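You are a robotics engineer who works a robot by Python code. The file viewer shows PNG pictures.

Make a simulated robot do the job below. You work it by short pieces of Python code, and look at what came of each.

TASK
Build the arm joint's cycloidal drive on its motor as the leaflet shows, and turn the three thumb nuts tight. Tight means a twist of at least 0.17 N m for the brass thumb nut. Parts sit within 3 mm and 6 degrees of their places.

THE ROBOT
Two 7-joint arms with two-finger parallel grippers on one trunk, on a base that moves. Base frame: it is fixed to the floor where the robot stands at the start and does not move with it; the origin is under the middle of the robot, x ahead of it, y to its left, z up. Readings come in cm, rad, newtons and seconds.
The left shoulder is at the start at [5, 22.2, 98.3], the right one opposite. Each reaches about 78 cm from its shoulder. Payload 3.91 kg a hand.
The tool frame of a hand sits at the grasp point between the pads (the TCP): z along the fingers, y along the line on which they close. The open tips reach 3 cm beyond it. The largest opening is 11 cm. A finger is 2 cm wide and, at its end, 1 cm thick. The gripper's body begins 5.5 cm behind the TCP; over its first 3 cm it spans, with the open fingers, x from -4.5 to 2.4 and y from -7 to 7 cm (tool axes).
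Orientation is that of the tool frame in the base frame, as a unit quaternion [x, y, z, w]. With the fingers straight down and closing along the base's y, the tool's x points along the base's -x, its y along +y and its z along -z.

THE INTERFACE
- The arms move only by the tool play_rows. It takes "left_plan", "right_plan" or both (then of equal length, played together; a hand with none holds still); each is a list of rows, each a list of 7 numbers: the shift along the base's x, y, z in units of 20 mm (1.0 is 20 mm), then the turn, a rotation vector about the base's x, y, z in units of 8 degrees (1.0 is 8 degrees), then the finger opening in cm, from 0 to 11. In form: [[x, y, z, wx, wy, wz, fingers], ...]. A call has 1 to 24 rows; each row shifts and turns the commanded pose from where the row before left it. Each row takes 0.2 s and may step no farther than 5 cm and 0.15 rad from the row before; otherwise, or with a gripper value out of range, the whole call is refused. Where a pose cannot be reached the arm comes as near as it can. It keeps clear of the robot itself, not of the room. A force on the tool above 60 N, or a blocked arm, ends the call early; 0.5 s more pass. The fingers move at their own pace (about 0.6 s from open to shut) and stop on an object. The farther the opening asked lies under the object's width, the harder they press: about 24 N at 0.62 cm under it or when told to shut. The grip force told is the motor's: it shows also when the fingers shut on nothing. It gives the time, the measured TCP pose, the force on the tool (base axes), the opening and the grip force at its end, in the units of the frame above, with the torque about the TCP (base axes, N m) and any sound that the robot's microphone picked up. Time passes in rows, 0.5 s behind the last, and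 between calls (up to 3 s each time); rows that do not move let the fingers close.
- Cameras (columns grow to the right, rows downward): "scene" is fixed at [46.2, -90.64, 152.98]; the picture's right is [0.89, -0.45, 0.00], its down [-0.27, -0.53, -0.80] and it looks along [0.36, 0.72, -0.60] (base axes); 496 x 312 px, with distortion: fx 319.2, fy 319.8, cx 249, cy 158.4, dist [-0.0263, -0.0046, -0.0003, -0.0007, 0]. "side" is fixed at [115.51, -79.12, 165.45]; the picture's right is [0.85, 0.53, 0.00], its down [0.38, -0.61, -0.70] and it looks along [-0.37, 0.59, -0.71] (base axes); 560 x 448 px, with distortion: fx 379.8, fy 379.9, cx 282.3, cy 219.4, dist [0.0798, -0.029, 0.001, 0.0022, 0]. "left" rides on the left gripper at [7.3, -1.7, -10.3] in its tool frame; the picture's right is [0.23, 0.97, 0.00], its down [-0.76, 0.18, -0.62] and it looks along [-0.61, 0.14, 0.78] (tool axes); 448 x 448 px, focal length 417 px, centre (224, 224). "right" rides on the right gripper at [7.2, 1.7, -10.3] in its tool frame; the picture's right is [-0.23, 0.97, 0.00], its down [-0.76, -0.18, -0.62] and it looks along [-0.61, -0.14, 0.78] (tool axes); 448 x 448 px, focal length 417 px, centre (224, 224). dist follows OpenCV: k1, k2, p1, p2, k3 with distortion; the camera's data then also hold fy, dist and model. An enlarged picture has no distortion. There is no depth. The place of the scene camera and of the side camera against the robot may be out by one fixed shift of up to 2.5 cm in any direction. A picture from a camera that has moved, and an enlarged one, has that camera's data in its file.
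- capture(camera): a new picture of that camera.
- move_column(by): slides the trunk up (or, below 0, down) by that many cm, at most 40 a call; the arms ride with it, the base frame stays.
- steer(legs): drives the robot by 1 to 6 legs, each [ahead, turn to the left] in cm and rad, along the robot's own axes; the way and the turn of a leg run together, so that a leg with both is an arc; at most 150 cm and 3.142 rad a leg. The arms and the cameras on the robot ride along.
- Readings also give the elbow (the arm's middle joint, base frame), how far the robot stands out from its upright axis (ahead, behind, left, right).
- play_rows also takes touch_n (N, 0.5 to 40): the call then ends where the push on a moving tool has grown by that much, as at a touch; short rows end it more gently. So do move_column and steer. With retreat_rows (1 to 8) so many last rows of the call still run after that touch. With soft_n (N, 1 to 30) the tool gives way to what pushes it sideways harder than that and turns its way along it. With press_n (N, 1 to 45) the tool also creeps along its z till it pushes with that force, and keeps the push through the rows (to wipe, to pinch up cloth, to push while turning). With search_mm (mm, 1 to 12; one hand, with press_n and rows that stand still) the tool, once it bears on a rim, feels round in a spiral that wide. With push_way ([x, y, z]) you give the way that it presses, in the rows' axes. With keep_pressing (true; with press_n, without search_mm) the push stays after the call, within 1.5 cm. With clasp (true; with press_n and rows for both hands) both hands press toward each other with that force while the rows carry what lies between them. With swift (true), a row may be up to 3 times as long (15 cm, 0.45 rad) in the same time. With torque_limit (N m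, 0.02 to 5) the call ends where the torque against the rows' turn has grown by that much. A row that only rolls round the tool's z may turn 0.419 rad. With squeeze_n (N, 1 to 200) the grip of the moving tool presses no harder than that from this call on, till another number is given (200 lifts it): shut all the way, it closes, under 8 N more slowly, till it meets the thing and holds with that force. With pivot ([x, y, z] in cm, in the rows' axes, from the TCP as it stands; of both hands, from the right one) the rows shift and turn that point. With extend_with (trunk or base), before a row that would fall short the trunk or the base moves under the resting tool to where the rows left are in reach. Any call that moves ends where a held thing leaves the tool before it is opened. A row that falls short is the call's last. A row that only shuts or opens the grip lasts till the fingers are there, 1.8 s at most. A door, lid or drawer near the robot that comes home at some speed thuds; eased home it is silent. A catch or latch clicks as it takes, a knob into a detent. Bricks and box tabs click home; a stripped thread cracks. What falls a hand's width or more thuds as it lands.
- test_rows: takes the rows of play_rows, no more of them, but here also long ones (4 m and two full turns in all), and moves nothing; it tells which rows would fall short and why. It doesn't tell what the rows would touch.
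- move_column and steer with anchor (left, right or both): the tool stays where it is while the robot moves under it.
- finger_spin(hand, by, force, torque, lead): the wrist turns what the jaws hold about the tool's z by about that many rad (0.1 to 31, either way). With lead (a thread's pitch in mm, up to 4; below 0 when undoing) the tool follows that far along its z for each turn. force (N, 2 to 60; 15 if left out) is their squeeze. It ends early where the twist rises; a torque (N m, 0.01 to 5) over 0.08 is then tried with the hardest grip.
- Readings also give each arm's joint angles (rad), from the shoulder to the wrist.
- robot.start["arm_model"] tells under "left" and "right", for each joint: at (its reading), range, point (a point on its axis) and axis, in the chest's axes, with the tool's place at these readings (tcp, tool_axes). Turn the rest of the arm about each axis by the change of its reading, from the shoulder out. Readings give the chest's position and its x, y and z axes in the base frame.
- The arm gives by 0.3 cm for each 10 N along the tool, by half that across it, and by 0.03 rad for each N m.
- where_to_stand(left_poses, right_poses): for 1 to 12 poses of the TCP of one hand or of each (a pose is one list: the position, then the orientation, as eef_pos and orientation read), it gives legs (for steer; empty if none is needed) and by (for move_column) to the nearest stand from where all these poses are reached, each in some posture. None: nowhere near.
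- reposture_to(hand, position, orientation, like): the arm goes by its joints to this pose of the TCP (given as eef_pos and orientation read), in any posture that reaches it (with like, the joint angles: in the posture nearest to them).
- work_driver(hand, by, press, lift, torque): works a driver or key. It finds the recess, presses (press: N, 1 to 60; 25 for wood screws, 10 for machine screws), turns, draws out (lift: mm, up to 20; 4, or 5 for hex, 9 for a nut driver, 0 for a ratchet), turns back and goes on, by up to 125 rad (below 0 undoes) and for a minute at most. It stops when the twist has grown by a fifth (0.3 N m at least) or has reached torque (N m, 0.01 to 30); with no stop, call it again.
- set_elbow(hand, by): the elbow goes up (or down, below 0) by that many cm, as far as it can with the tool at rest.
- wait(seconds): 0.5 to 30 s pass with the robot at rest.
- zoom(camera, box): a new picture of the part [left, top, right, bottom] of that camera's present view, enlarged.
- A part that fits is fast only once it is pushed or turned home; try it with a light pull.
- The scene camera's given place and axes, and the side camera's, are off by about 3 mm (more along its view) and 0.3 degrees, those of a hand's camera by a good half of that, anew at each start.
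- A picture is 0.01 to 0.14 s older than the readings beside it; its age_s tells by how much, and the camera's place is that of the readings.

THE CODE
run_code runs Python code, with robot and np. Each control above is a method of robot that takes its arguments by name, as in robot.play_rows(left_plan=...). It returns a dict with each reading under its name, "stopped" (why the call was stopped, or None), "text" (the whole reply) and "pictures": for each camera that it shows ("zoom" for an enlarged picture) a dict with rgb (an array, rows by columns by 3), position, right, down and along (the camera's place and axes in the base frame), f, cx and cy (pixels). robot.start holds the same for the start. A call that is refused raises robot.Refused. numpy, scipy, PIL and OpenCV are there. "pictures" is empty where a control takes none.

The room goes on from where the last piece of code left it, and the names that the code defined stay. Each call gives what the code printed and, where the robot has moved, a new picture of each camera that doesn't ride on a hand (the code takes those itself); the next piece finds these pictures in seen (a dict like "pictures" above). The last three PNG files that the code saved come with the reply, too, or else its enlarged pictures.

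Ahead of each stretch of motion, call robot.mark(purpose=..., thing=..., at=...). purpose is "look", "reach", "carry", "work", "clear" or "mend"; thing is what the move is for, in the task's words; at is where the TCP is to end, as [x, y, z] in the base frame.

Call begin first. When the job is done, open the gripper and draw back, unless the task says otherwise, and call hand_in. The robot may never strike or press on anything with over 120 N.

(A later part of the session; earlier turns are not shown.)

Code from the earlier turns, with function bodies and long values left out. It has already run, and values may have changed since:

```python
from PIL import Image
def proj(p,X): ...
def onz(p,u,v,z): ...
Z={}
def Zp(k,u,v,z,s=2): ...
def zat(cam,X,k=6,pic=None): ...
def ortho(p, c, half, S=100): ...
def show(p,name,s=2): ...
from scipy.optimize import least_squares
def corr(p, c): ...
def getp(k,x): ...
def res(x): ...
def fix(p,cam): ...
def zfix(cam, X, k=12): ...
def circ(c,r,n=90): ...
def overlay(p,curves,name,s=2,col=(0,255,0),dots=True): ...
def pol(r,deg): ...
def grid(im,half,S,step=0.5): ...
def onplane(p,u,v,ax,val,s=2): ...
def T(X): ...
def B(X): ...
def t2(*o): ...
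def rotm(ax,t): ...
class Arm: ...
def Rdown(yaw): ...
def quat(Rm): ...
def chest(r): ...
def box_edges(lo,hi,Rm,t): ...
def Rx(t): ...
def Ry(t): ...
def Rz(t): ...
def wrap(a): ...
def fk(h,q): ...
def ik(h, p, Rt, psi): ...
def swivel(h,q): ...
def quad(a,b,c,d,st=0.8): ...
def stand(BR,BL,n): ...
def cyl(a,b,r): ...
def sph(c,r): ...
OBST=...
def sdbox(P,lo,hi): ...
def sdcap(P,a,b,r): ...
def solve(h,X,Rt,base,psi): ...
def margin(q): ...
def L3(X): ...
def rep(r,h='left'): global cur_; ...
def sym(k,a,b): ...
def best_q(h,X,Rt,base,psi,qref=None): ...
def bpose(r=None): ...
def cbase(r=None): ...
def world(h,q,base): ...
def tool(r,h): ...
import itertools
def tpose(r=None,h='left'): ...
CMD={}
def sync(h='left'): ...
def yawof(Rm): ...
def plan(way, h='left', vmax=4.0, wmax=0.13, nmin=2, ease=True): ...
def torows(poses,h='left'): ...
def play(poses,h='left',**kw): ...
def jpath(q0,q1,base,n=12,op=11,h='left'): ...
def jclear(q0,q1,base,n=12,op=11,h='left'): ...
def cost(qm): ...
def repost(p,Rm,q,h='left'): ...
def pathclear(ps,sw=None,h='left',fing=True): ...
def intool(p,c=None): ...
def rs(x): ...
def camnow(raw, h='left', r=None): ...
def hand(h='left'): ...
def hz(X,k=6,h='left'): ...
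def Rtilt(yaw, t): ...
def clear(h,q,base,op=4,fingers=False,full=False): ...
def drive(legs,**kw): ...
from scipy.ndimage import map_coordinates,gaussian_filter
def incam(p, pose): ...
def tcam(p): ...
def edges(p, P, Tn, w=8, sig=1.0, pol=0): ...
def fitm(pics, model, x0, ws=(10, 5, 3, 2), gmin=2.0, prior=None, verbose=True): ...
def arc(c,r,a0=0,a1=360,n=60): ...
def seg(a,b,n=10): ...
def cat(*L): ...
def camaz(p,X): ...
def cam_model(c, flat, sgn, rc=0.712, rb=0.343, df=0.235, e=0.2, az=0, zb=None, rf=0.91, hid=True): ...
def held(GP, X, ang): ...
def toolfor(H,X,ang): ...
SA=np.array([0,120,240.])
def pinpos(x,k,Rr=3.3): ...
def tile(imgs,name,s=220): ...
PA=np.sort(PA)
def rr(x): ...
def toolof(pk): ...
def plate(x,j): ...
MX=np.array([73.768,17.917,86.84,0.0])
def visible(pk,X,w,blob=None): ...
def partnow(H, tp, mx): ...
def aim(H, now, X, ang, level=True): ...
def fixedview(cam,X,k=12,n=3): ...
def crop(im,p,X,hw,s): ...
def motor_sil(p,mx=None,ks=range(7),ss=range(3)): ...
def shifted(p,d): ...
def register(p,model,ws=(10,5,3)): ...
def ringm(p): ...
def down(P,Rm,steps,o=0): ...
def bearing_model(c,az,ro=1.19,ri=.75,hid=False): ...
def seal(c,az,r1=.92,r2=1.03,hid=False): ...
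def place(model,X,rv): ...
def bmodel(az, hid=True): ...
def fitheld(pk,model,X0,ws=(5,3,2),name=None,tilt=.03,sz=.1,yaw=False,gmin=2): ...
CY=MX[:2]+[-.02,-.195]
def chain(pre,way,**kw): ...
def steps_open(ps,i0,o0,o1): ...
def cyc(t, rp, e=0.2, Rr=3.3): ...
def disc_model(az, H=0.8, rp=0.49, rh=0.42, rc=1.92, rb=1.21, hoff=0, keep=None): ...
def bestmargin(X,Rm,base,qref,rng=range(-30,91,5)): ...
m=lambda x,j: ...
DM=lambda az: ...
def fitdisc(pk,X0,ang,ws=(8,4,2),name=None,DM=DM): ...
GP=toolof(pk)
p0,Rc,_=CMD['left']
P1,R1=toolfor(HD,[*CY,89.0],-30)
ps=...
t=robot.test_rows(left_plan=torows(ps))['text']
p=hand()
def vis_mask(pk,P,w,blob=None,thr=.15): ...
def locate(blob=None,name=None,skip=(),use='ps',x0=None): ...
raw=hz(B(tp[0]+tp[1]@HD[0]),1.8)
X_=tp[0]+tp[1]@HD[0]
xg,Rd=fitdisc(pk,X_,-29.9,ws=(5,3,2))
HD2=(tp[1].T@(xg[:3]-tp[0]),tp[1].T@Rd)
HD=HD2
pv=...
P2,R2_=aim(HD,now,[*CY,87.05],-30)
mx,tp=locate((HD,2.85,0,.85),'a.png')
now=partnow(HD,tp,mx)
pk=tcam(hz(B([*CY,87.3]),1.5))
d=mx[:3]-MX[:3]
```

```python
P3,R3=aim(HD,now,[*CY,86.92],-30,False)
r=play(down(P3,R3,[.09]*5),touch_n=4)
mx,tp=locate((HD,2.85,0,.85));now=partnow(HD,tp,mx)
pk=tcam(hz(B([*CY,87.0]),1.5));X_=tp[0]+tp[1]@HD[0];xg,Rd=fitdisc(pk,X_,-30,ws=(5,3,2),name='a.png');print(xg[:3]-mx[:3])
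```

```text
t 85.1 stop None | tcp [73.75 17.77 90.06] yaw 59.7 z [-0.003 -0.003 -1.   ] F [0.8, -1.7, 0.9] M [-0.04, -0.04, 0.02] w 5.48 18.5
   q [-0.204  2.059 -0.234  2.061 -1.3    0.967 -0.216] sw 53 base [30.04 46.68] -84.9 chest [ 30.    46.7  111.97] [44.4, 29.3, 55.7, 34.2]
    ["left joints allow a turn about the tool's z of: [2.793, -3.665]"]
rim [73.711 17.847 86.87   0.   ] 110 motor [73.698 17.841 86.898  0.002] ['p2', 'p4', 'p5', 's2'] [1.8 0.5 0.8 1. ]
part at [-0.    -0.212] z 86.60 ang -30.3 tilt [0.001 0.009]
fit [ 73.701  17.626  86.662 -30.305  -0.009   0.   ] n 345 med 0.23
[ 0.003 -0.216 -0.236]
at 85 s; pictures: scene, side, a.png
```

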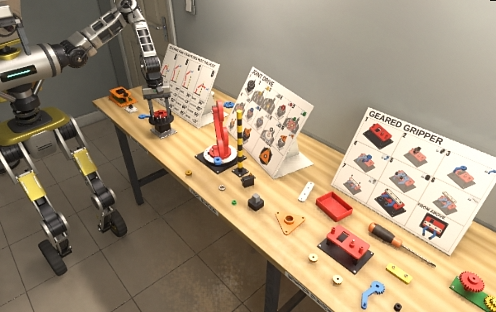

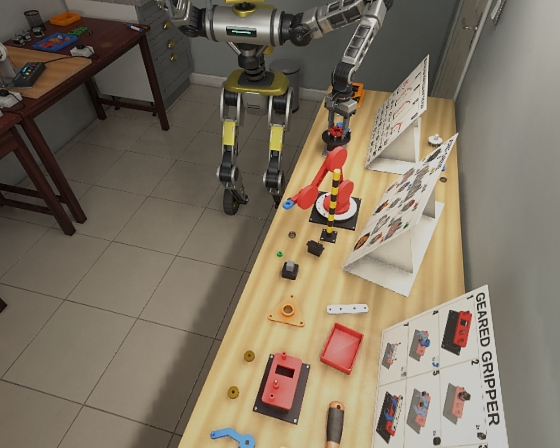

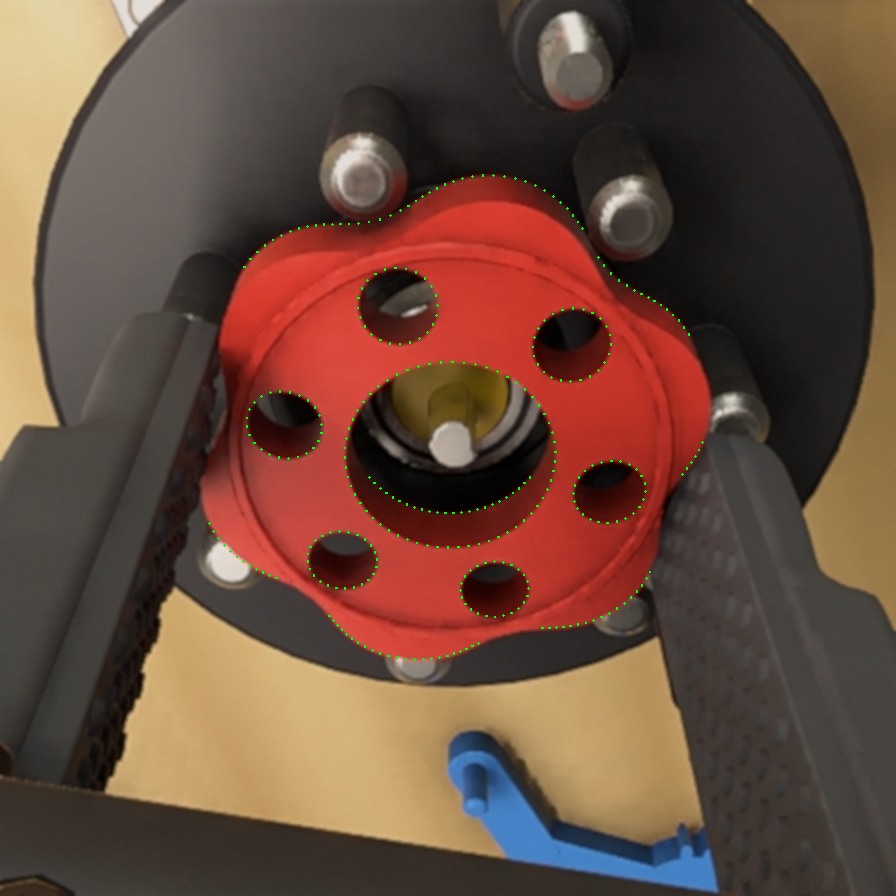

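```python
p0,Rc,_=CMD['left']
r=play(down(p0+[-.015,.02,-.05],Rc,[.05]*3),touch_n=3)
mx,tp=locate((HD,2.85,0,.85));now=partnow(HD,tp,mx)
pk=tcam(hz(B([*CY,87.0]),1.5));X_=tp[0]+tp[1]@HD[0];xg,Rd=fitdisc(pk,X_,-30,ws=(5,3,2));print(xg[:3]-mx[:3])
pv=fixedview('side',[*MX[:2],86.5]);show(pv,'a.png')
```

```text
t 86.4 stop stopped in row 4 (left hand): the force on the tool changed by as much as was asked; the commanded pose now lies on the row's line, as far along as the tool got | tcp [73.72 17.77 90.07] yaw 59.7 z [-0.001  0.002 -1.   ] F [0.5, -0.4, -0.1] M [-0.05, -0.04, 0.02] w 5.48 17.9
   q [-0.209  2.059 -0.227  2.061 -1.3    0.97  -0.213] sw 53 base [30.03 46.7 ] -84.9 chest [ 30.02  46.72 111.97] [44.4, 29.3, 55.7, 34.1]
    ["left joints allow a turn about the tool's z of: [2.793, -3.665]", "stopped in row 4 (left hand): the force on the tool changed by as much as was asked; the commanded pose now lies on the row's line, as far along as the tool got"]
rim [73.748 17.847 86.922  0.   ] 110 motor [73.729 17.837 86.956 -0.06 ] ['p0', 'p2', 'p4', 'p5', 's2'] [2.3 1.8 1.6 0.5 2. ]
part at [-0.021 -0.21 ] z 86.59 ang -30.2 tilt [-0.001  0.006]
fit [ 73.71   17.624  86.709 -30.292  -0.004  -0.002] n 345 med 0.24
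[-0.019 -0.213 -0.247]
at 86 s; pictures: scene, side, a.png
```

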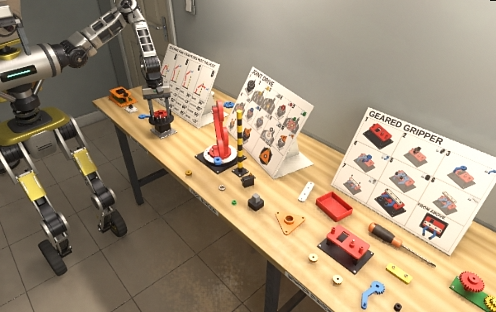

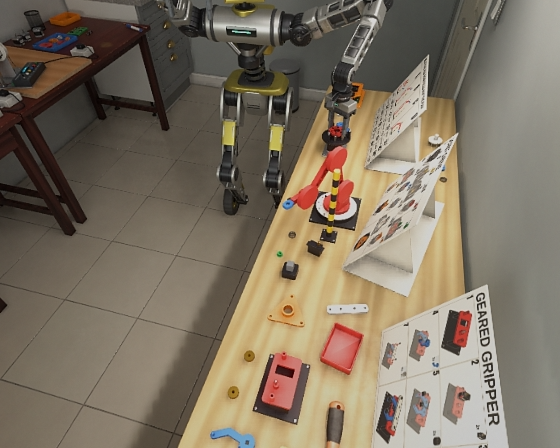

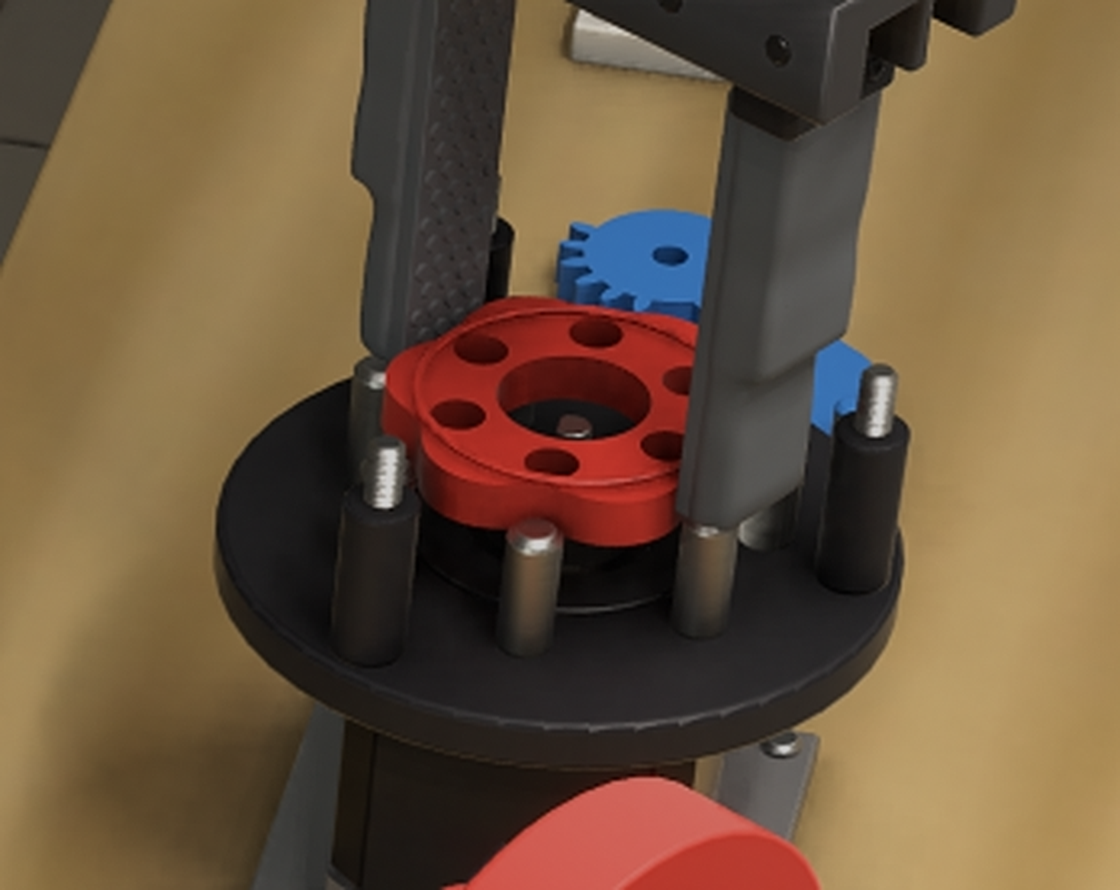

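```python
def reg(pv,ks,ss,tops=()):
    L=[]
    for k in ks:
        c=np.r_[MX[:2]+pol(3.3,PA[k]),MX[2]];az=camaz(pv,c)
        for sg in(-90,90):L.append(seg(c+np.r_[pol(.425,az+sg),-.5],c+np.r_[pol(.425,az+sg),-1.7],8))
    for k in ss:
        c=np.r_[MX[:2]+pol(4.7,SA[k]),MX[2]];az=camaz(pv,c);L.append(arc(c+[0,0,1.65],.196,az+100,az+260,10))
        for sg in(-90,90):L.append(seg(c+np.r_[pol(.58,az+sg),.3],c+np.r_[pol(.58,az+sg),-1.5],8))
    for k in tops:L.append(arc(np.r_[MX[:2]+pol(3.3,PA[k]),MX[2]],.224,n=16))
    M=cat(*L);return register(pv,M,ws=(6,4,2)),M
pv1,M1=reg(pv,(5,6),(0,2),(5,));ps_=fixedview('scene',[*MX[:2],86.5]);pv2,M2=reg(ps_,(3,5),(0,1,2),(5,))
X_=np.r_[MX[:2]+[-.02,-.21],86.59]
def topm(x):
    L=[arc((0,0,.78),1.213,n=40)]+[arc((*pol(1.926,60*k),.78),.423,n=16) for k in range(6)]
    return place(cat(*L),x[:3],[0,0,np.radians(-30.3)])
xx=fitm([pv1,pv2],lambda x,j:topm(x),X_,ws=(4,3,2));print(xx-MX[:3])
a=crop(overlay(pv1,[M1[0],topm(xx)[0]],None,3),pv1,X_,420,3);b=crop(overlay(pv2,[M2[0],topm(xx)[0]],None,3),pv2,X_,420,3)
im=Image.new('RGB',(1680,700));im.paste(a.crop((0,70,840,770)),(0,0));im.paste(b.crop((0,70,840,770)),(840,0));im.save('a.png')
```

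```text
shift px [0.83 1.71]
shift px [ 2.25 -0.1 ]
fit [73.74  17.749 86.522] n 269 med 0.23
[-0.028 -0.168 -0.318]
at 86 s; pictures: a.png
```

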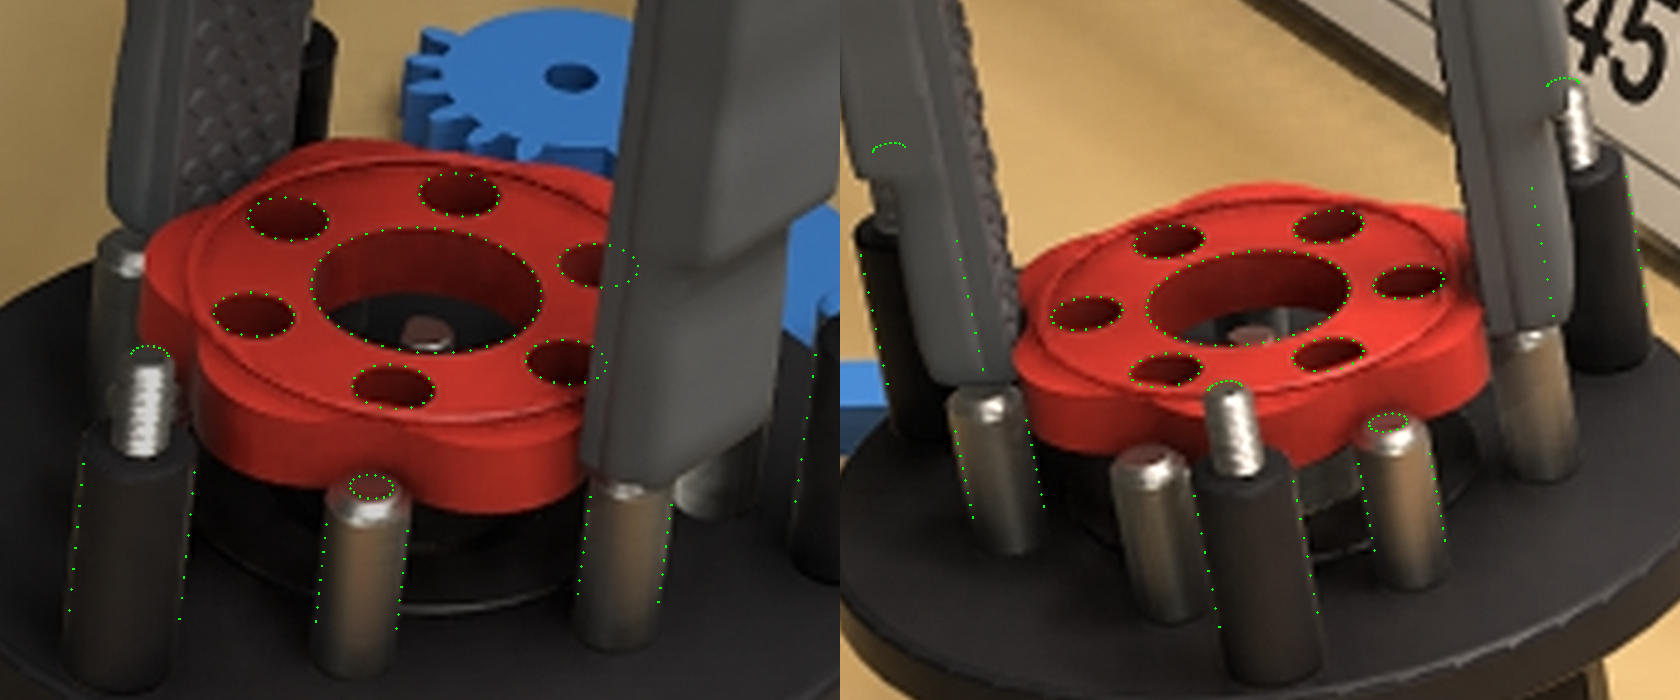

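```python
p0,Rc,_=CMD['left']
r=play([(p0,Rc,6.1),(p0,Rc,6.1)])
pk=tcam(hz(B([*CY,86.0]),1.6));show(pk,'a.png')
pv=fixedview('side',[*MX[:2],86.5]);crop(overlay(pv,[],None,3),pv,[*MX[:2],85.8],400,3).save('b.png')
```

```text
t 87.1 stop None | tcp [73.71 17.79 90.07] yaw 59.7 z [-0.001  0.002 -1.   ] F [-0.1, -0.5, 1.4] M [0.0, 0.02, 0.01] w 6.1 0.1
   q [-0.208  2.059 -0.229  2.061 -1.3    0.97  -0.213] sw 53 base [30.04 46.69] -84.9 chest [ 30.02  46.71 111.97] [44.4, 29.3, 55.7, 34.1]
    ["left joints allow a turn about the tool's z of: [2.793, -3.665]"]
at 87 s; pictures: scene, side, a.png, b.png
```

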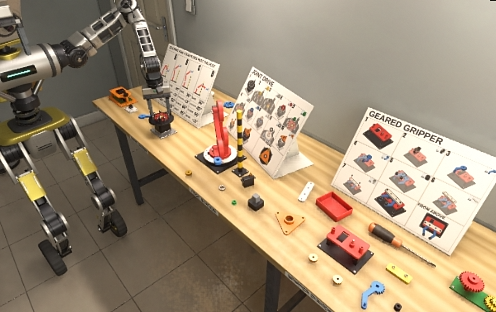

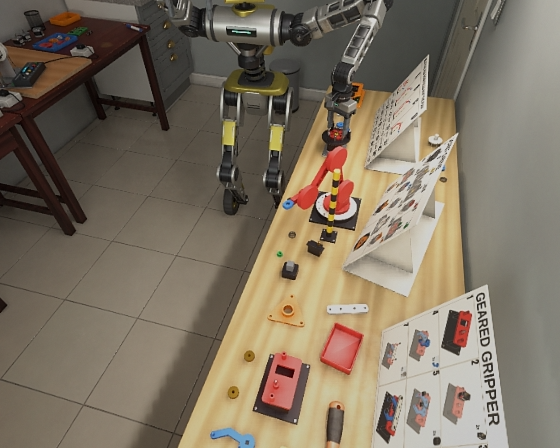

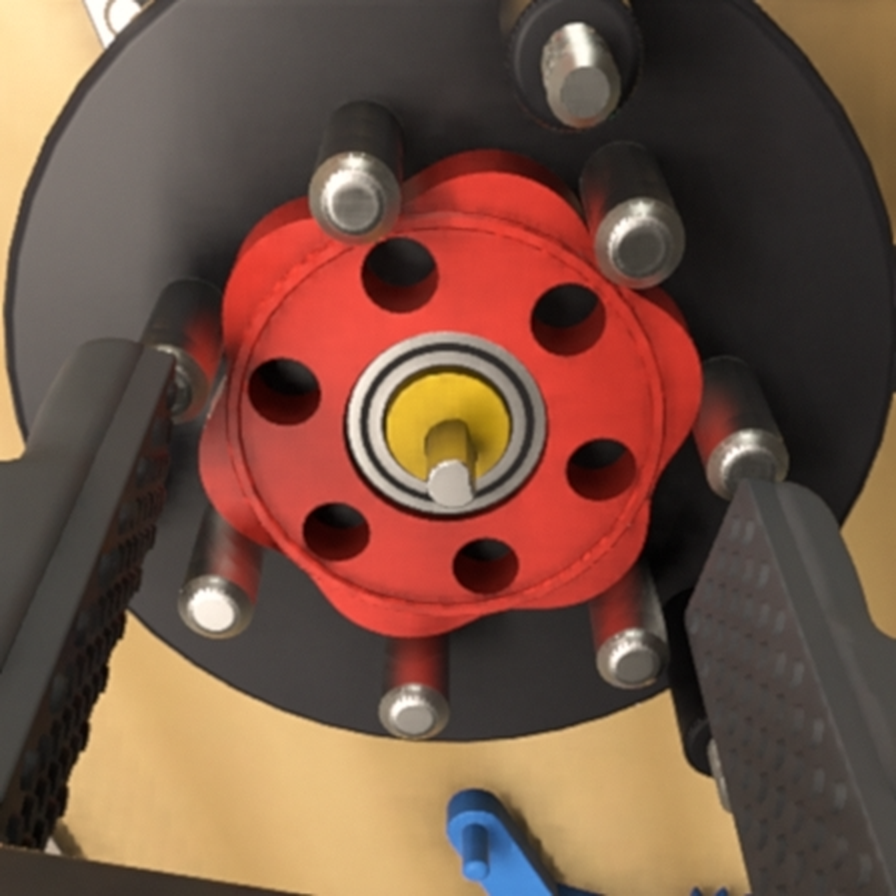

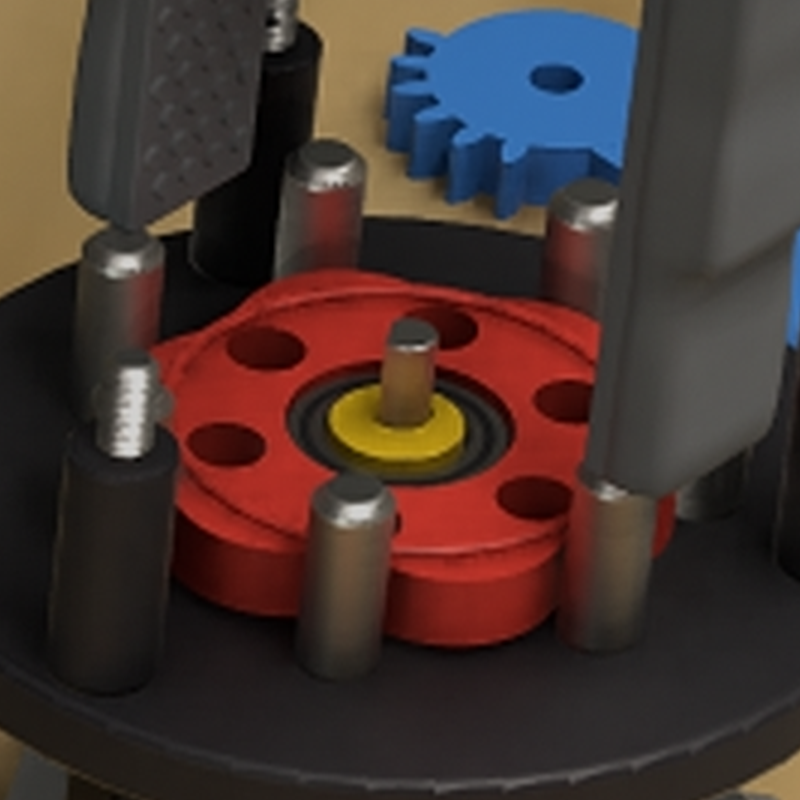

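```python
mx,tp=locate()
X_=np.r_[CY,84.8]+mx[:3]-MX[:3];DM2=lambda az:disc_model(az,.785,.472,.426,1.938,1.221)
xg,Rd=fitdisc(pk,X_,-30,ws=(6,4,2),DM=DM2);print('rel',xg[:3]-mx[:3]+[0,0,MX[2]])
pv1,M1=reg(pv,(5,6),(0,2),(1,2,5));pv2,M2=reg(fixedview('scene',[*MX[:2],86.5]),(3,5),(0,2),(1,2,5))
xx=fitm([pv1,pv2],lambda x,j:topm(x),np.r_[CY,84.8],ws=(4,3,2));print(xx-[MX[0],MX[1],0])
blk=T(t2(('s2',768,522),('d2',252,545))[0]);srv=T(t2(('s2',726,340),('d2',451,396))[0]);print(blk,srv)
def boxpts(c,h):
    return np.array([np.array(c)+np.array(s)*h for s in itertools.product(*[np.linspace(-1,1,max(2,int(2*v/.8)+1)) for v in h])])
OBST['block']=np.vstack([boxpts((blk[0],blk[1],79),(2.1,2.1,1.1)),boxpts((blk[0],blk[1],(80+blk[2])/2),(1,1,(blk[2]-80)/2))])
OBST['servo']=boxpts((srv[0]-1,srv[1],80.7),(3,1.3,2.8))
OP=np.vstack(list(OBST.values()));OL=np.concatenate([[k]*len(v) for k,v in OBST.items()])
XG=np.array([67.58,-39.08,81.2]);b=cbase()
for d in(48,53,58,63):
    bb=(b[0]+d*np.cos(b[2]),b[1]+d*np.sin(b[2]),b[2],b[3]);m_=bestmargin(XG,Rdown(135),bb,None);print(d,m_,m_ and clear('left',m_[2],bb,3.2,True,True))
print(bestmargin([MX[0],MX[1],109.5],Rdown(100),b,None))
```

```text
rim [73.744 17.849 86.919  0.   ] 108 motor [73.719 17.834 86.96   0.013] ['p0', 'p1', 'p2', 'p4', 'p5', 's2'] [1.6 0.5 0.3 0.8 0.3 2.1]
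fit [ 73.765  17.652  84.996 -32.14   -0.001  -0.002] n 340 med 0.24
rel [ 0.046 -0.181 84.875]
shift px [0.77 1.72]
shift px [ 1.95 -0.83]
fit [73.786 17.73  84.906] n 265 med 0.59
[ 0.018 -0.187 84.906]
[ 72.339 -44.956  82.581] [ 78.449 -35.775  83.38 ]
48 (0.12, 40, array([-1.03,  2.42,  0.35,  1.85, -1.29,  0.69,  1.44])) {'hand:toy': 1.4, 'neck:toy': 2.8, 'fing:block': 3.3, 'fore:post': 6.1}
53 (0.2, 40, array([-0.94,  2.36,  0.25,  2.05, -1.48,  0.65,  1.62])) {'hand:toy': 1.4, 'neck:toy': 2.7, 'fing:block': 3.4, 'wrist:toy': 6.0}
58 (0.27, 45, array([-0.88,  2.22,  0.2 ,  2.23, -1.72,  0.71,  1.79])) {'hand:toy': 1.4, 'neck:toy': 2.8, 'fing:block': 3.5, 'fore:post': 5.8}
63 (0.12, 30, array([-0.79,  2.39, -0.06,  2.4 , -1.98,  0.5 ,  2.1 ])) {'hand:toy': 1.1, 'neck:toy': 2.5, 'fing:block': 3.8, 'wrist:toy': 5.6}
(0.44, 70, array([ 0.17,  2.12,  0.01,  1.91, -1.  ,  1.57,  0.38]))
at 87 s; pictures: 402_zoom.png, 403_zoom.png, 404_zoom.png
```

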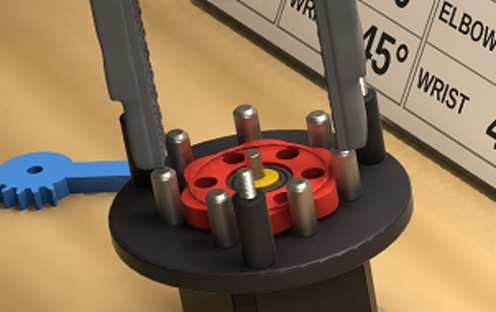

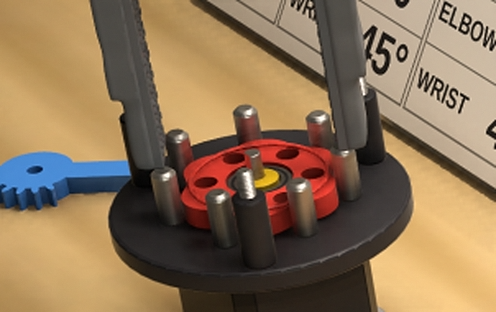

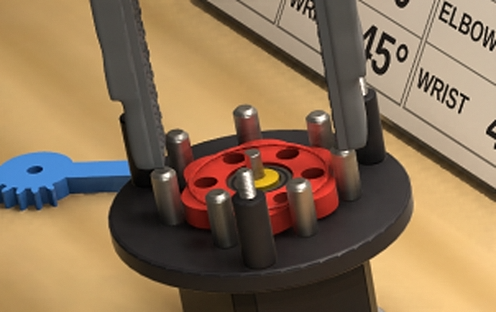

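```python
d=55;bb=(b[0]+d*np.cos(b[2]),b[1]+d*np.sin(b[2]),b[2],b[3]);sh=np.array([bb[0]-b[0],bb[1]-b[1],0])
CAR=np.array([XG[0],XG[1]-1.5,101])-sh;print(CAR,bestmargin(CAR,Rdown(125),b,None))
p0,Rc,_=CMD['left']
ps=plan([(p0+[0,0,3],Rc,6.1),(p0+[-3,-.5,7.5],Rdown(82),3.2),(CAR,Rdown(125),3.2)]);ps=steps_open(ps,3,6.1,3.2)
print(robot.test_rows(left_plan=torows(ps))['text'])
for sw in(40,50,60,70):
    q=best_q('left',CAR,Rdown(125),b,sw,np.array(cur_['left_joint angles']))
    if q is None:print(sw,None);continue
    dr=min(clear('left',q,(b[0]+s*sh[0],b[1]+s*sh[1],b[2],b[3]),3.2,True) for s in np.linspace(0,1,30))
    o=[]
    for z in(96,90,85,81.2):
        q2=best_q('left',[XG[0],XG[1]-1.5*(z>88),z],Rdown(125),bb,sw,q);o.append(None if q2 is None or q2[1]<1.5 else (round(margin(q2),2),*clear('left',q2,bb,3.2,True)))
    print(sw,q.round(2),dr,o)
```

```text
[ 62.812  14.213 101.   ] (0.4, 65, array([-0.4 ,  2.12,  0.47,  2.12, -1.13,  1.32,  1.25]))
every row is in reach
40 [-0.24  2.48  0.12  2.12 -0.83  1.    1.02] (2.8974806439464893, 'fing:toy') [(0.13, 5.537756090809674, 'fing:toy'), (0.17, 5.0893972135659835, 'hand:toy'), (0.21, 1.6647060824353836, 'hand:toy'), (0.23, 1.6647060824353546, 'hand:toy')]
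50 [-0.27  2.33  0.23  2.12 -0.97  1.12  1.13] (2.8974806439465075, 'fing:toy') [(0.28, 5.5377560908096735, 'fing:toy'), (0.32, 5.089397213565981, 'hand:toy'), (0.34, 1.6647060824353839, 'hand:toy'), (0.18, 1.664706082435356, 'hand:toy')]
60 [-0.34  2.19  0.37  2.12 -1.08  1.25  1.21] (2.897480643946494, 'fing:toy') [(0.36, 5.537756090809664, 'fing:toy'), (0.36, 5.089397213565971, 'hand:toy'), (0.26, 1.664706082435399, 'hand:toy'), None]
70 [ 2.67  1.09 -2.57  2.12 -1.18  1.39  1.28] (2.897480643946508, 'fing:toy') [None, None, None, None]
at 87 s; pictures: scene, side
```

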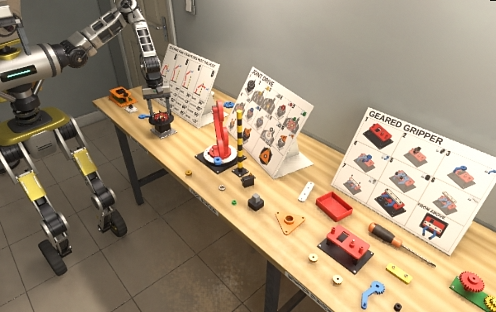

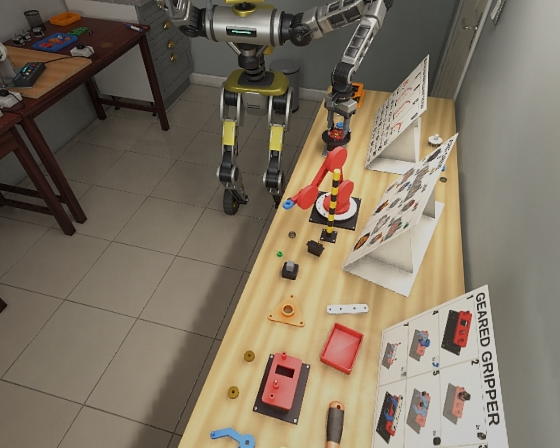

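```python
robot.mark(purpose='clear',thing='red disc',at=L3(B(CAR)))
r=play(ps)
q=np.array(cur_['left_joint angles']);b=cbase()
def driveclear(d,op=3.2):
    b=cbase();q=np.array(cur_['left_joint angles']);o=min(clear('left',q,(b[0]+s*np.cos(b[2]),b[1]+s*np.sin(b[2]),b[2],b[3]),op,True) for s in np.linspace(0,d,int(abs(d)/1.5)+2));print('drive clearance',o);return o[0]
assert driveclear(55)>2
robot.mark(purpose='reach',thing='green cam',at=L3(B(XG)))
r=drive([[55,0]])
p0,Rc,_=CMD['left'];Rg=Rdown(125)
ps=plan([(np.array([XG[0],XG[1]-1.5,90]),Rg,3.2),(np.array([XG[0],XG[1]-.6,85]),Rg,3.2)]);ps=steps_open(ps,0,3.2,3.2);pathclear(ps,(40,50,56));print(robot.test_rows(left_plan=torows(ps+plan([(XG,Rg,3.2)])[-1:]))['text'])
```

```text
t 90.0 stop None | tcp [ 62.81  14.38 100.83] yaw 125.3 z [ 0.  0. -1.] F [0.5, -0.2, -0.3] M [-0.02, -0.02, 0.0] w 3.19 0.1
   q [-0.271  2.332  0.222  2.124 -0.967  1.114  1.131] sw 50 base [30.04 46.69] -84.9 chest [ 30.03  46.72 111.95] [44.4, 29.3, 50.9, 34.1]
    ["left joints allow a turn about the tool's z of: [4.363, -1.92]"]
drive clearance (2.762727014297254, 'fing:toy')
t 93.0 stop None | tcp [ 67.36 -40.96 100.91] yaw 125.0 z [ 0.  0. -1.] F [-0.5, -0.5, 0.4] M [0.02, -0.02, 0.05] w 3.19 0.1
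   q [-0.271  2.332  0.222  2.124 -0.967  1.114  1.127] sw 50 base [34.85 -8.43] -84.8 chest [ 34.82  -8.36 111.93] [44.6, 29.3, 50.9, 34.1]
{40: (2.2, 'hand:toy', 0.1), 50: (2.2, 'hand:toy', 0.25), 56: (2.2, 'hand:toy', 0.3)}
every row is in reach
at 93 s; pictures: scene, side
```

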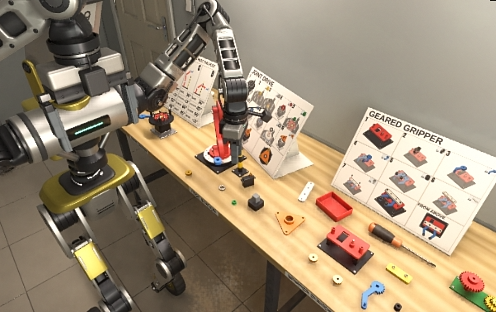

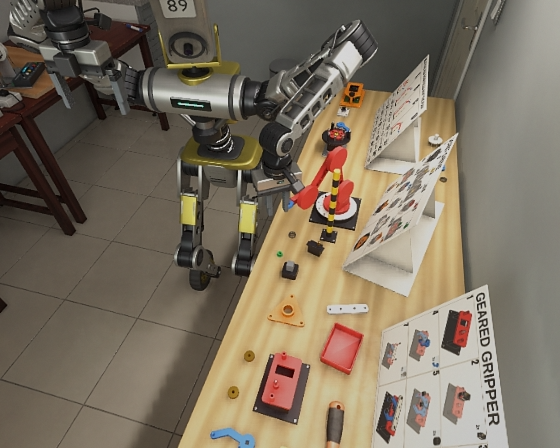

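```python
r=play(ps)
ZS=77.84;HC_=.97   # bench top as the cameras see it; cam height
c=np.r_[XG[:2],ZS+HC_];pk=tcam(hz(B(c),6));az=camaz(pk,c);Z['g1']=pk
Image.fromarray(grid(ortho(pk,c,1.5,200),1.5,200)).save('a.png')
p=hand();show(p,'b.png',1)
```

```text
t 95.3 stop None | tcp [ 67.61 -39.57  84.88] yaw 125.0 z [ 0.    -0.003 -1.   ] F [0.7, 0.9, -0.1] M [0.0, 0.03, 0.01] w 3.19 0.0
   q [-0.752  2.349  0.157  2.162 -1.419  0.675  1.415] sw 40 base [34.64 -8.29] -85.1 chest [ 34.77  -8.32 111.88] [44.4, 29.3, 50.6, 34.1]
    ["left joints allow a turn about the tool's z of: [4.363, -1.571]"]
at 95 s; pictures: scene, side, a.png, b.png
```

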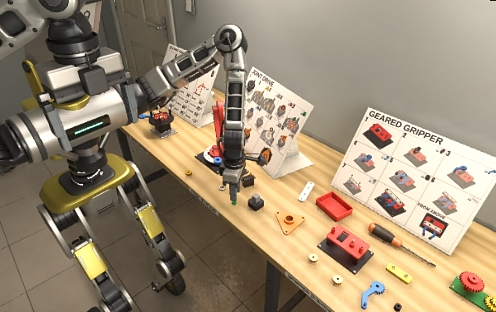

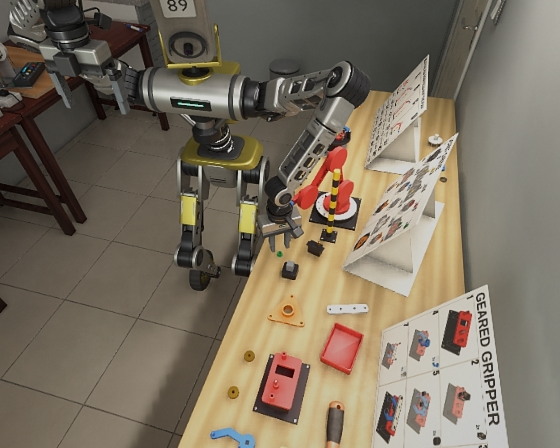

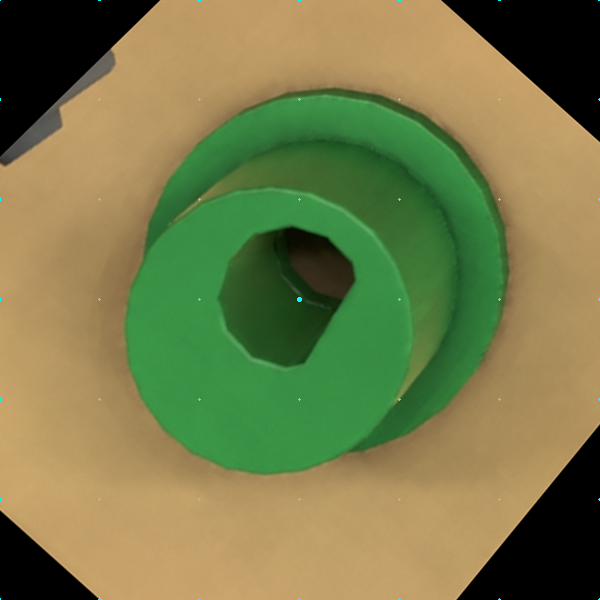

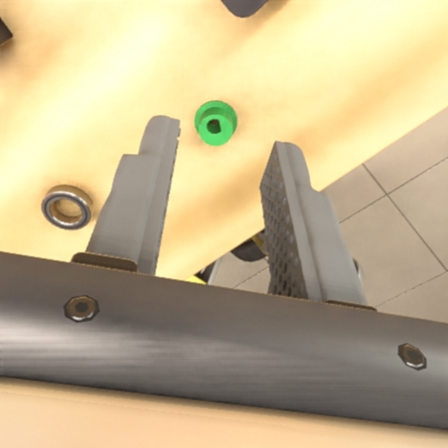

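```python
xgn=fitm([pk],lambda x,j:cam_model((x[0],x[1],ZS+HC_),x[2],-1,x[3],x[4],x[5],x[6],az,x[7],.96,False),[67.425,-38.925,239,.716,.345,.234,.2,ZS],ws=(8,5,3))
err=tpose()[0]-CMD['left'][0];print(err)
G=np.array([xgn[0],xgn[1],81.2])-err*[.4,.4,0]
ps=plan([(G+[0,0,1.6],Rg,3.2),(G,Rg,3.2)],vmax=1.4);pathclear(ps);r=play(ps)
c=np.r_[xgn[:2],ZS+HC_];pk=tcam(hz(B(c),4));az=camaz(pk,c);show(pk,'a.png',1);print(toolof(pk)[0])
xgn=fitm([pk],lambda x,j:cam_model((x[0],x[1],ZS+HC_),x[2],-1,x[3],x[4],x[5],x[6],az,x[7],.96,False),xgn,ws=(14,8,5,3))
```

```text
fit [ 67.425 -38.924 238.522   0.718   0.346   0.238   0.201  77.887] n 146 med 0.24
[ 0.034  0.105 -0.12 ]
{40: (1.6, 'hand:toy', 0.21)}
t 96.8 stop None | tcp [ 67.4  -38.83  81.27] yaw 125.0 z [ 0.    -0.003 -1.   ] F [0.5, 1.3, 1.2] M [0.04, 0.03, 0.02] w 3.19 0.1
   q [-0.901  2.313  0.206  2.145 -1.592  0.651  1.536] sw 41 base [34.64 -8.29] -85.1 chest [ 34.74  -8.38 112.  ] [44.4, 29.3, 51.3, 34.1]
    ["left joints allow a turn about the tool's z of: [4.538, -1.396]"]
[ 67.432 -38.812  81.254]
fit [ 67.297 -38.943 238.967   0.723   0.433   0.24    0.295  77.868] n 135 med 0.25
at 97 s; pictures: scene, side, a.png
```

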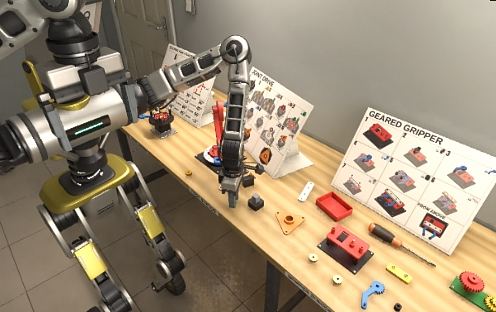

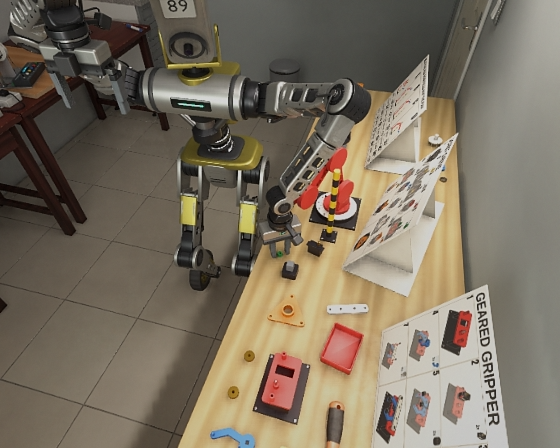

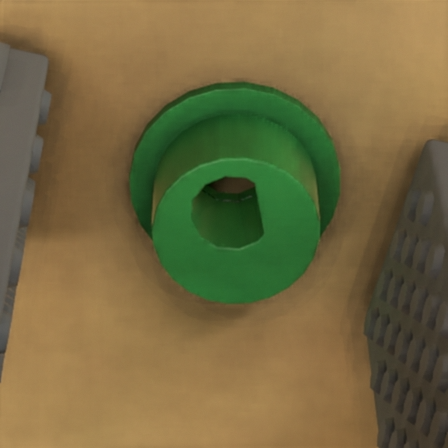

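```python
G2=CMD['left'][0]+[-.11,-.1,-.04]
r=play([(G2,Rg,3.2),(G2,Rg,0)],squeeze_n=20);assert 1.2<cur_['left_gripper_width']<1.5
pk=tcam(hz(B(c),5));GP=toolof(pk);print(GP[0])
def camfit(pk,c0,flat,sgn,name=None,ws=(10,6,3,2)):
    az=camaz(pk,c0)
    m=lambda x,j:cam_model((x[0],x[1],x[3]),x[2],sgn,.719,.347,.237,.2,az,x[3]-.93,.96)
    x=fitm([pk],m,[c0[0],c0[1],flat,c0[2]],ws=ws,prior=lambda x:[(x[3]-c0[2])/.02])
    if name:overlay(pk,[m(x,0)[0]],name)
    return x
show(pk,'b.png',1);c0=np.r_[xgn[:2],ZS+HC_]
xg=camfit(pk,c0,238.7,-1,'a.png')
```

```text
t 97.7 stop None | tcp [ 67.4  -38.81  81.13] yaw 125.0 z [ 0.002 -0.001 -1.   ] F [0.6, 0.0, 2.5] M [0.06, -0.01, 0.0] w 1.38 14.4
   q [-0.902  2.316  0.209  2.143 -1.588  0.653  1.538] sw 41 base [34.64 -8.29] -85.1 chest [ 34.74  -8.38 112.  ] [44.4, 29.3, 51.2, 34.1]
    ["left joints allow a turn about the tool's z of: [4.538, -1.396]"]
[ 67.443 -38.814  81.176]
fit [ 67.391 -38.857 203.147  78.805] n 88 med 1.41
at 98 s; pictures: scene, side, b.png, a.png
```

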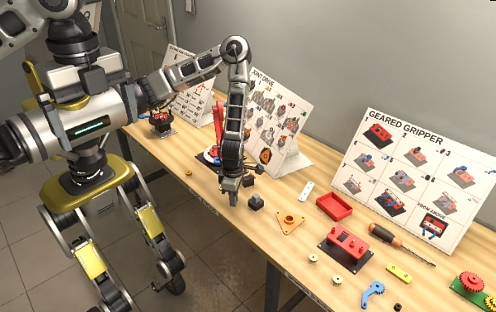

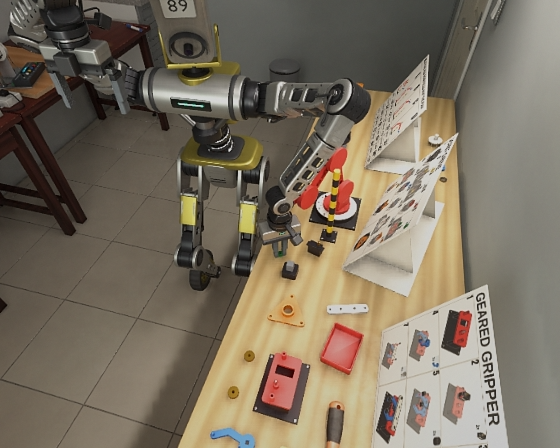

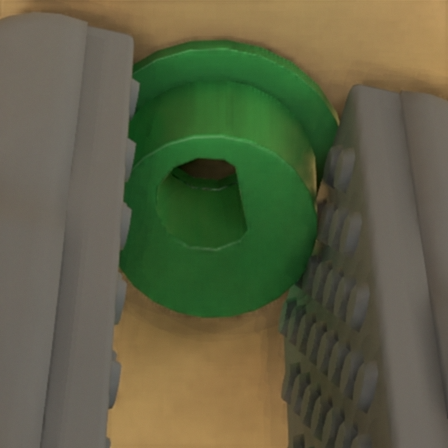

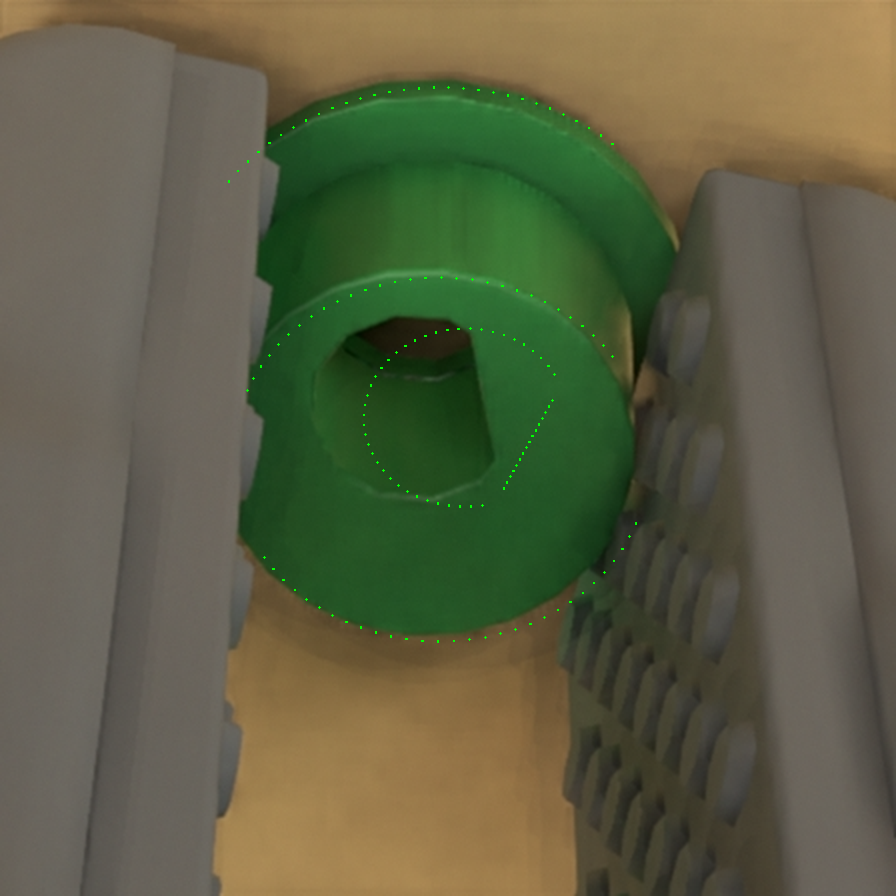

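```python
c0=onz(pk,428/2,455/2,ZS+HC_);xg=camfit(pk,c0,239.5,-1,ws=(5,3,2))
HG=held(GP,np.r_[xg[:2]-pol(.2,xg[2]-90),xg[3]-HC_],xg[2]);print(HG[0])
robot.mark(purpose='carry',thing='green cam',at=L3(B([*MX[:2],89.0])))
P1,R1=toolfor(HG,[*MX[:2],89.3],180);print(yawof(R1))
p0,Rc,_=CMD['left'];CAR=np.array([67.3,-41,101])
ps=plan([(p0+[0,-.5,3],Rc,0),(p0+[-.1,-1.6,9],Rdown(120),0),(CAR,Rdown(90),0)]);pathclear(ps,(40,55));r=play(ps)
raw=hz(B(tpose()[0]+[0,0,-2.4]),5);pk=incam(raw,GP);xg=camfit(pk,np.r_[xg[:2],xg[3]],xg[2],-1,'a.png',ws=(5,3,2))
assert driveclear(-55,1.4)>2
r=drive([[-55,0]])
```

```text
fit [ 67.452 -38.841 239.305  78.811] n 141 med 0.43
[ 0.208 -0.076  3.335]
65.62388127013526
{40: (2.0, 'hand:toy', 0.09), 55: (2.0, 'hand:toy', 0.19)}
t 100.0 stop None | tcp [ 67.39 -40.81 100.97] yaw 90.1 z [-0.001  0.004 -1.   ] F [0.2, 0.1, 0.2] M [0.03, 0.03, 0.0] w 1.36 19.4
   q [-0.344  2.192  0.374  2.115 -1.075  1.253  0.604] sw 60 base [34.64 -8.29] -85.1 chest [ 34.76  -8.37 112.  ] [45.4, 29.3, 53.5, 34.1]
    ["left joints allow a turn about the tool's z of: [3.665, -2.618]"]
fit [ 67.447 -38.842 239.153  78.797] n 141 med 0.49
drive clearance (3.5493472850137415, 'fing:toy')
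t 103.2 stop None | tcp [ 62.89  13.45 100.99] yaw 90.3 z [ 0.001  0.006 -1.   ] F [-1.1, 0.2, 0.8] M [0.04, -0.01, -0.02] w 1.36 19.0
   q [-0.346  2.194  0.372  2.115 -1.075  1.253  0.604] sw 60 base [29.75 46.08] -85.0 chest [ 30.09  45.79 111.87] [45.4, 29.3, 53.5, 34.1]
at 103 s; pictures: scene, side, a.png
```

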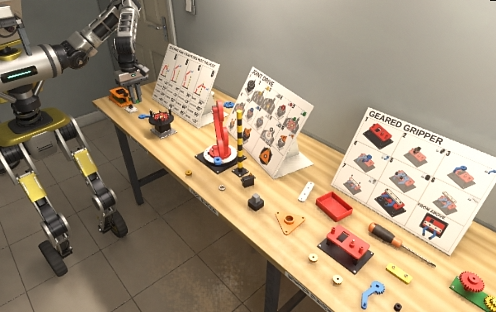

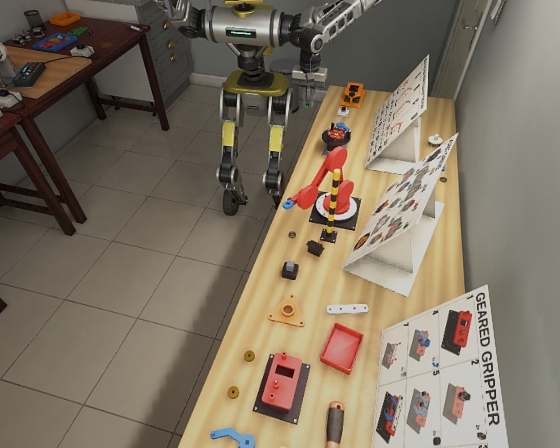

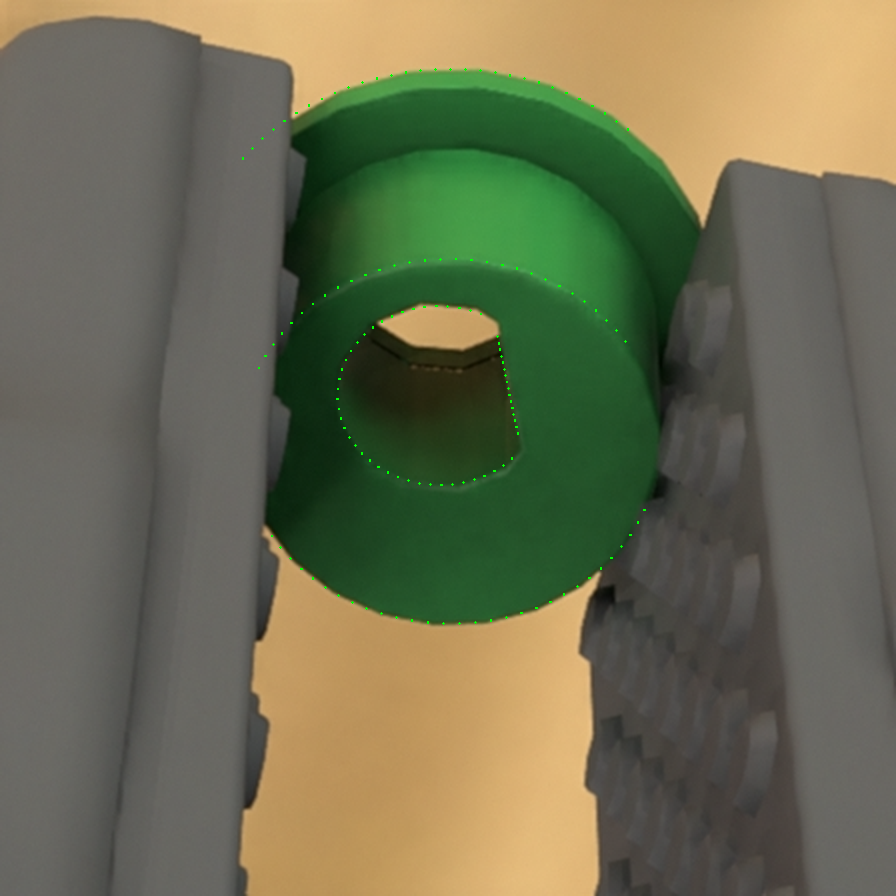

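```python
HG=held(GP,np.r_[xg[:2]-pol(.2,xg[2]-90),xg[3]-HC_],xg[2])
P1,R1=toolfor(HG,[*MX[:2],89.3],180)
ps=plan([(P1+[-1.5,-.6,3],Rdown(69),0),(P1,R1,0)]);pathclear(ps);r=play(ps)
mx,tp=locate((HG,1.1,0,1));now=partnow(HG,tp,mx)
c=np.r_[mx[:2],mx[2]-.165];pk=tcam(hz(B(c),6))
Image.fromarray(np.hstack([grid(ortho(pk,c,.6,500),.6,500,.1),grid(ortho(pk,c-[0,.2,1.03],1.2,250),1.2,250,.2)])).save('a.png')
```

```text
{60: (15.1, 'fing:P', 0.38)}
t 104.9 stop None | tcp [73.79 18.27 92.55] yaw 65.8 z [ 0.  0. -1.] F [0.1, 0.2, -0.2] M [0.04, 0.0, -0.01] w 1.36 19.2
   q [ 0.213  1.817 -0.382  2.103 -1.44   1.311 -0.066] sw 73 base [29.74 46.12] -85.0 chest [ 30.06  46.03 111.79] [44.4, 29.3, 57.9, 34.1]
    ["left joints allow a turn about the tool's z of: [2.793, -3.491]"]
rim [73.781 17.89  86.767 -0.   ] 94 motor [73.762 17.883 86.819  0.042] ['p0', 'p3', 'p4', 'p5', 'p6', 's0'] [0.8 1.2 0.2 1.6 2.  1.1]
part at [0.063 0.194] z 89.20 ang -180.0 tilt [-0. -0.]
at 105 s; pictures: scene, side, a.png
```

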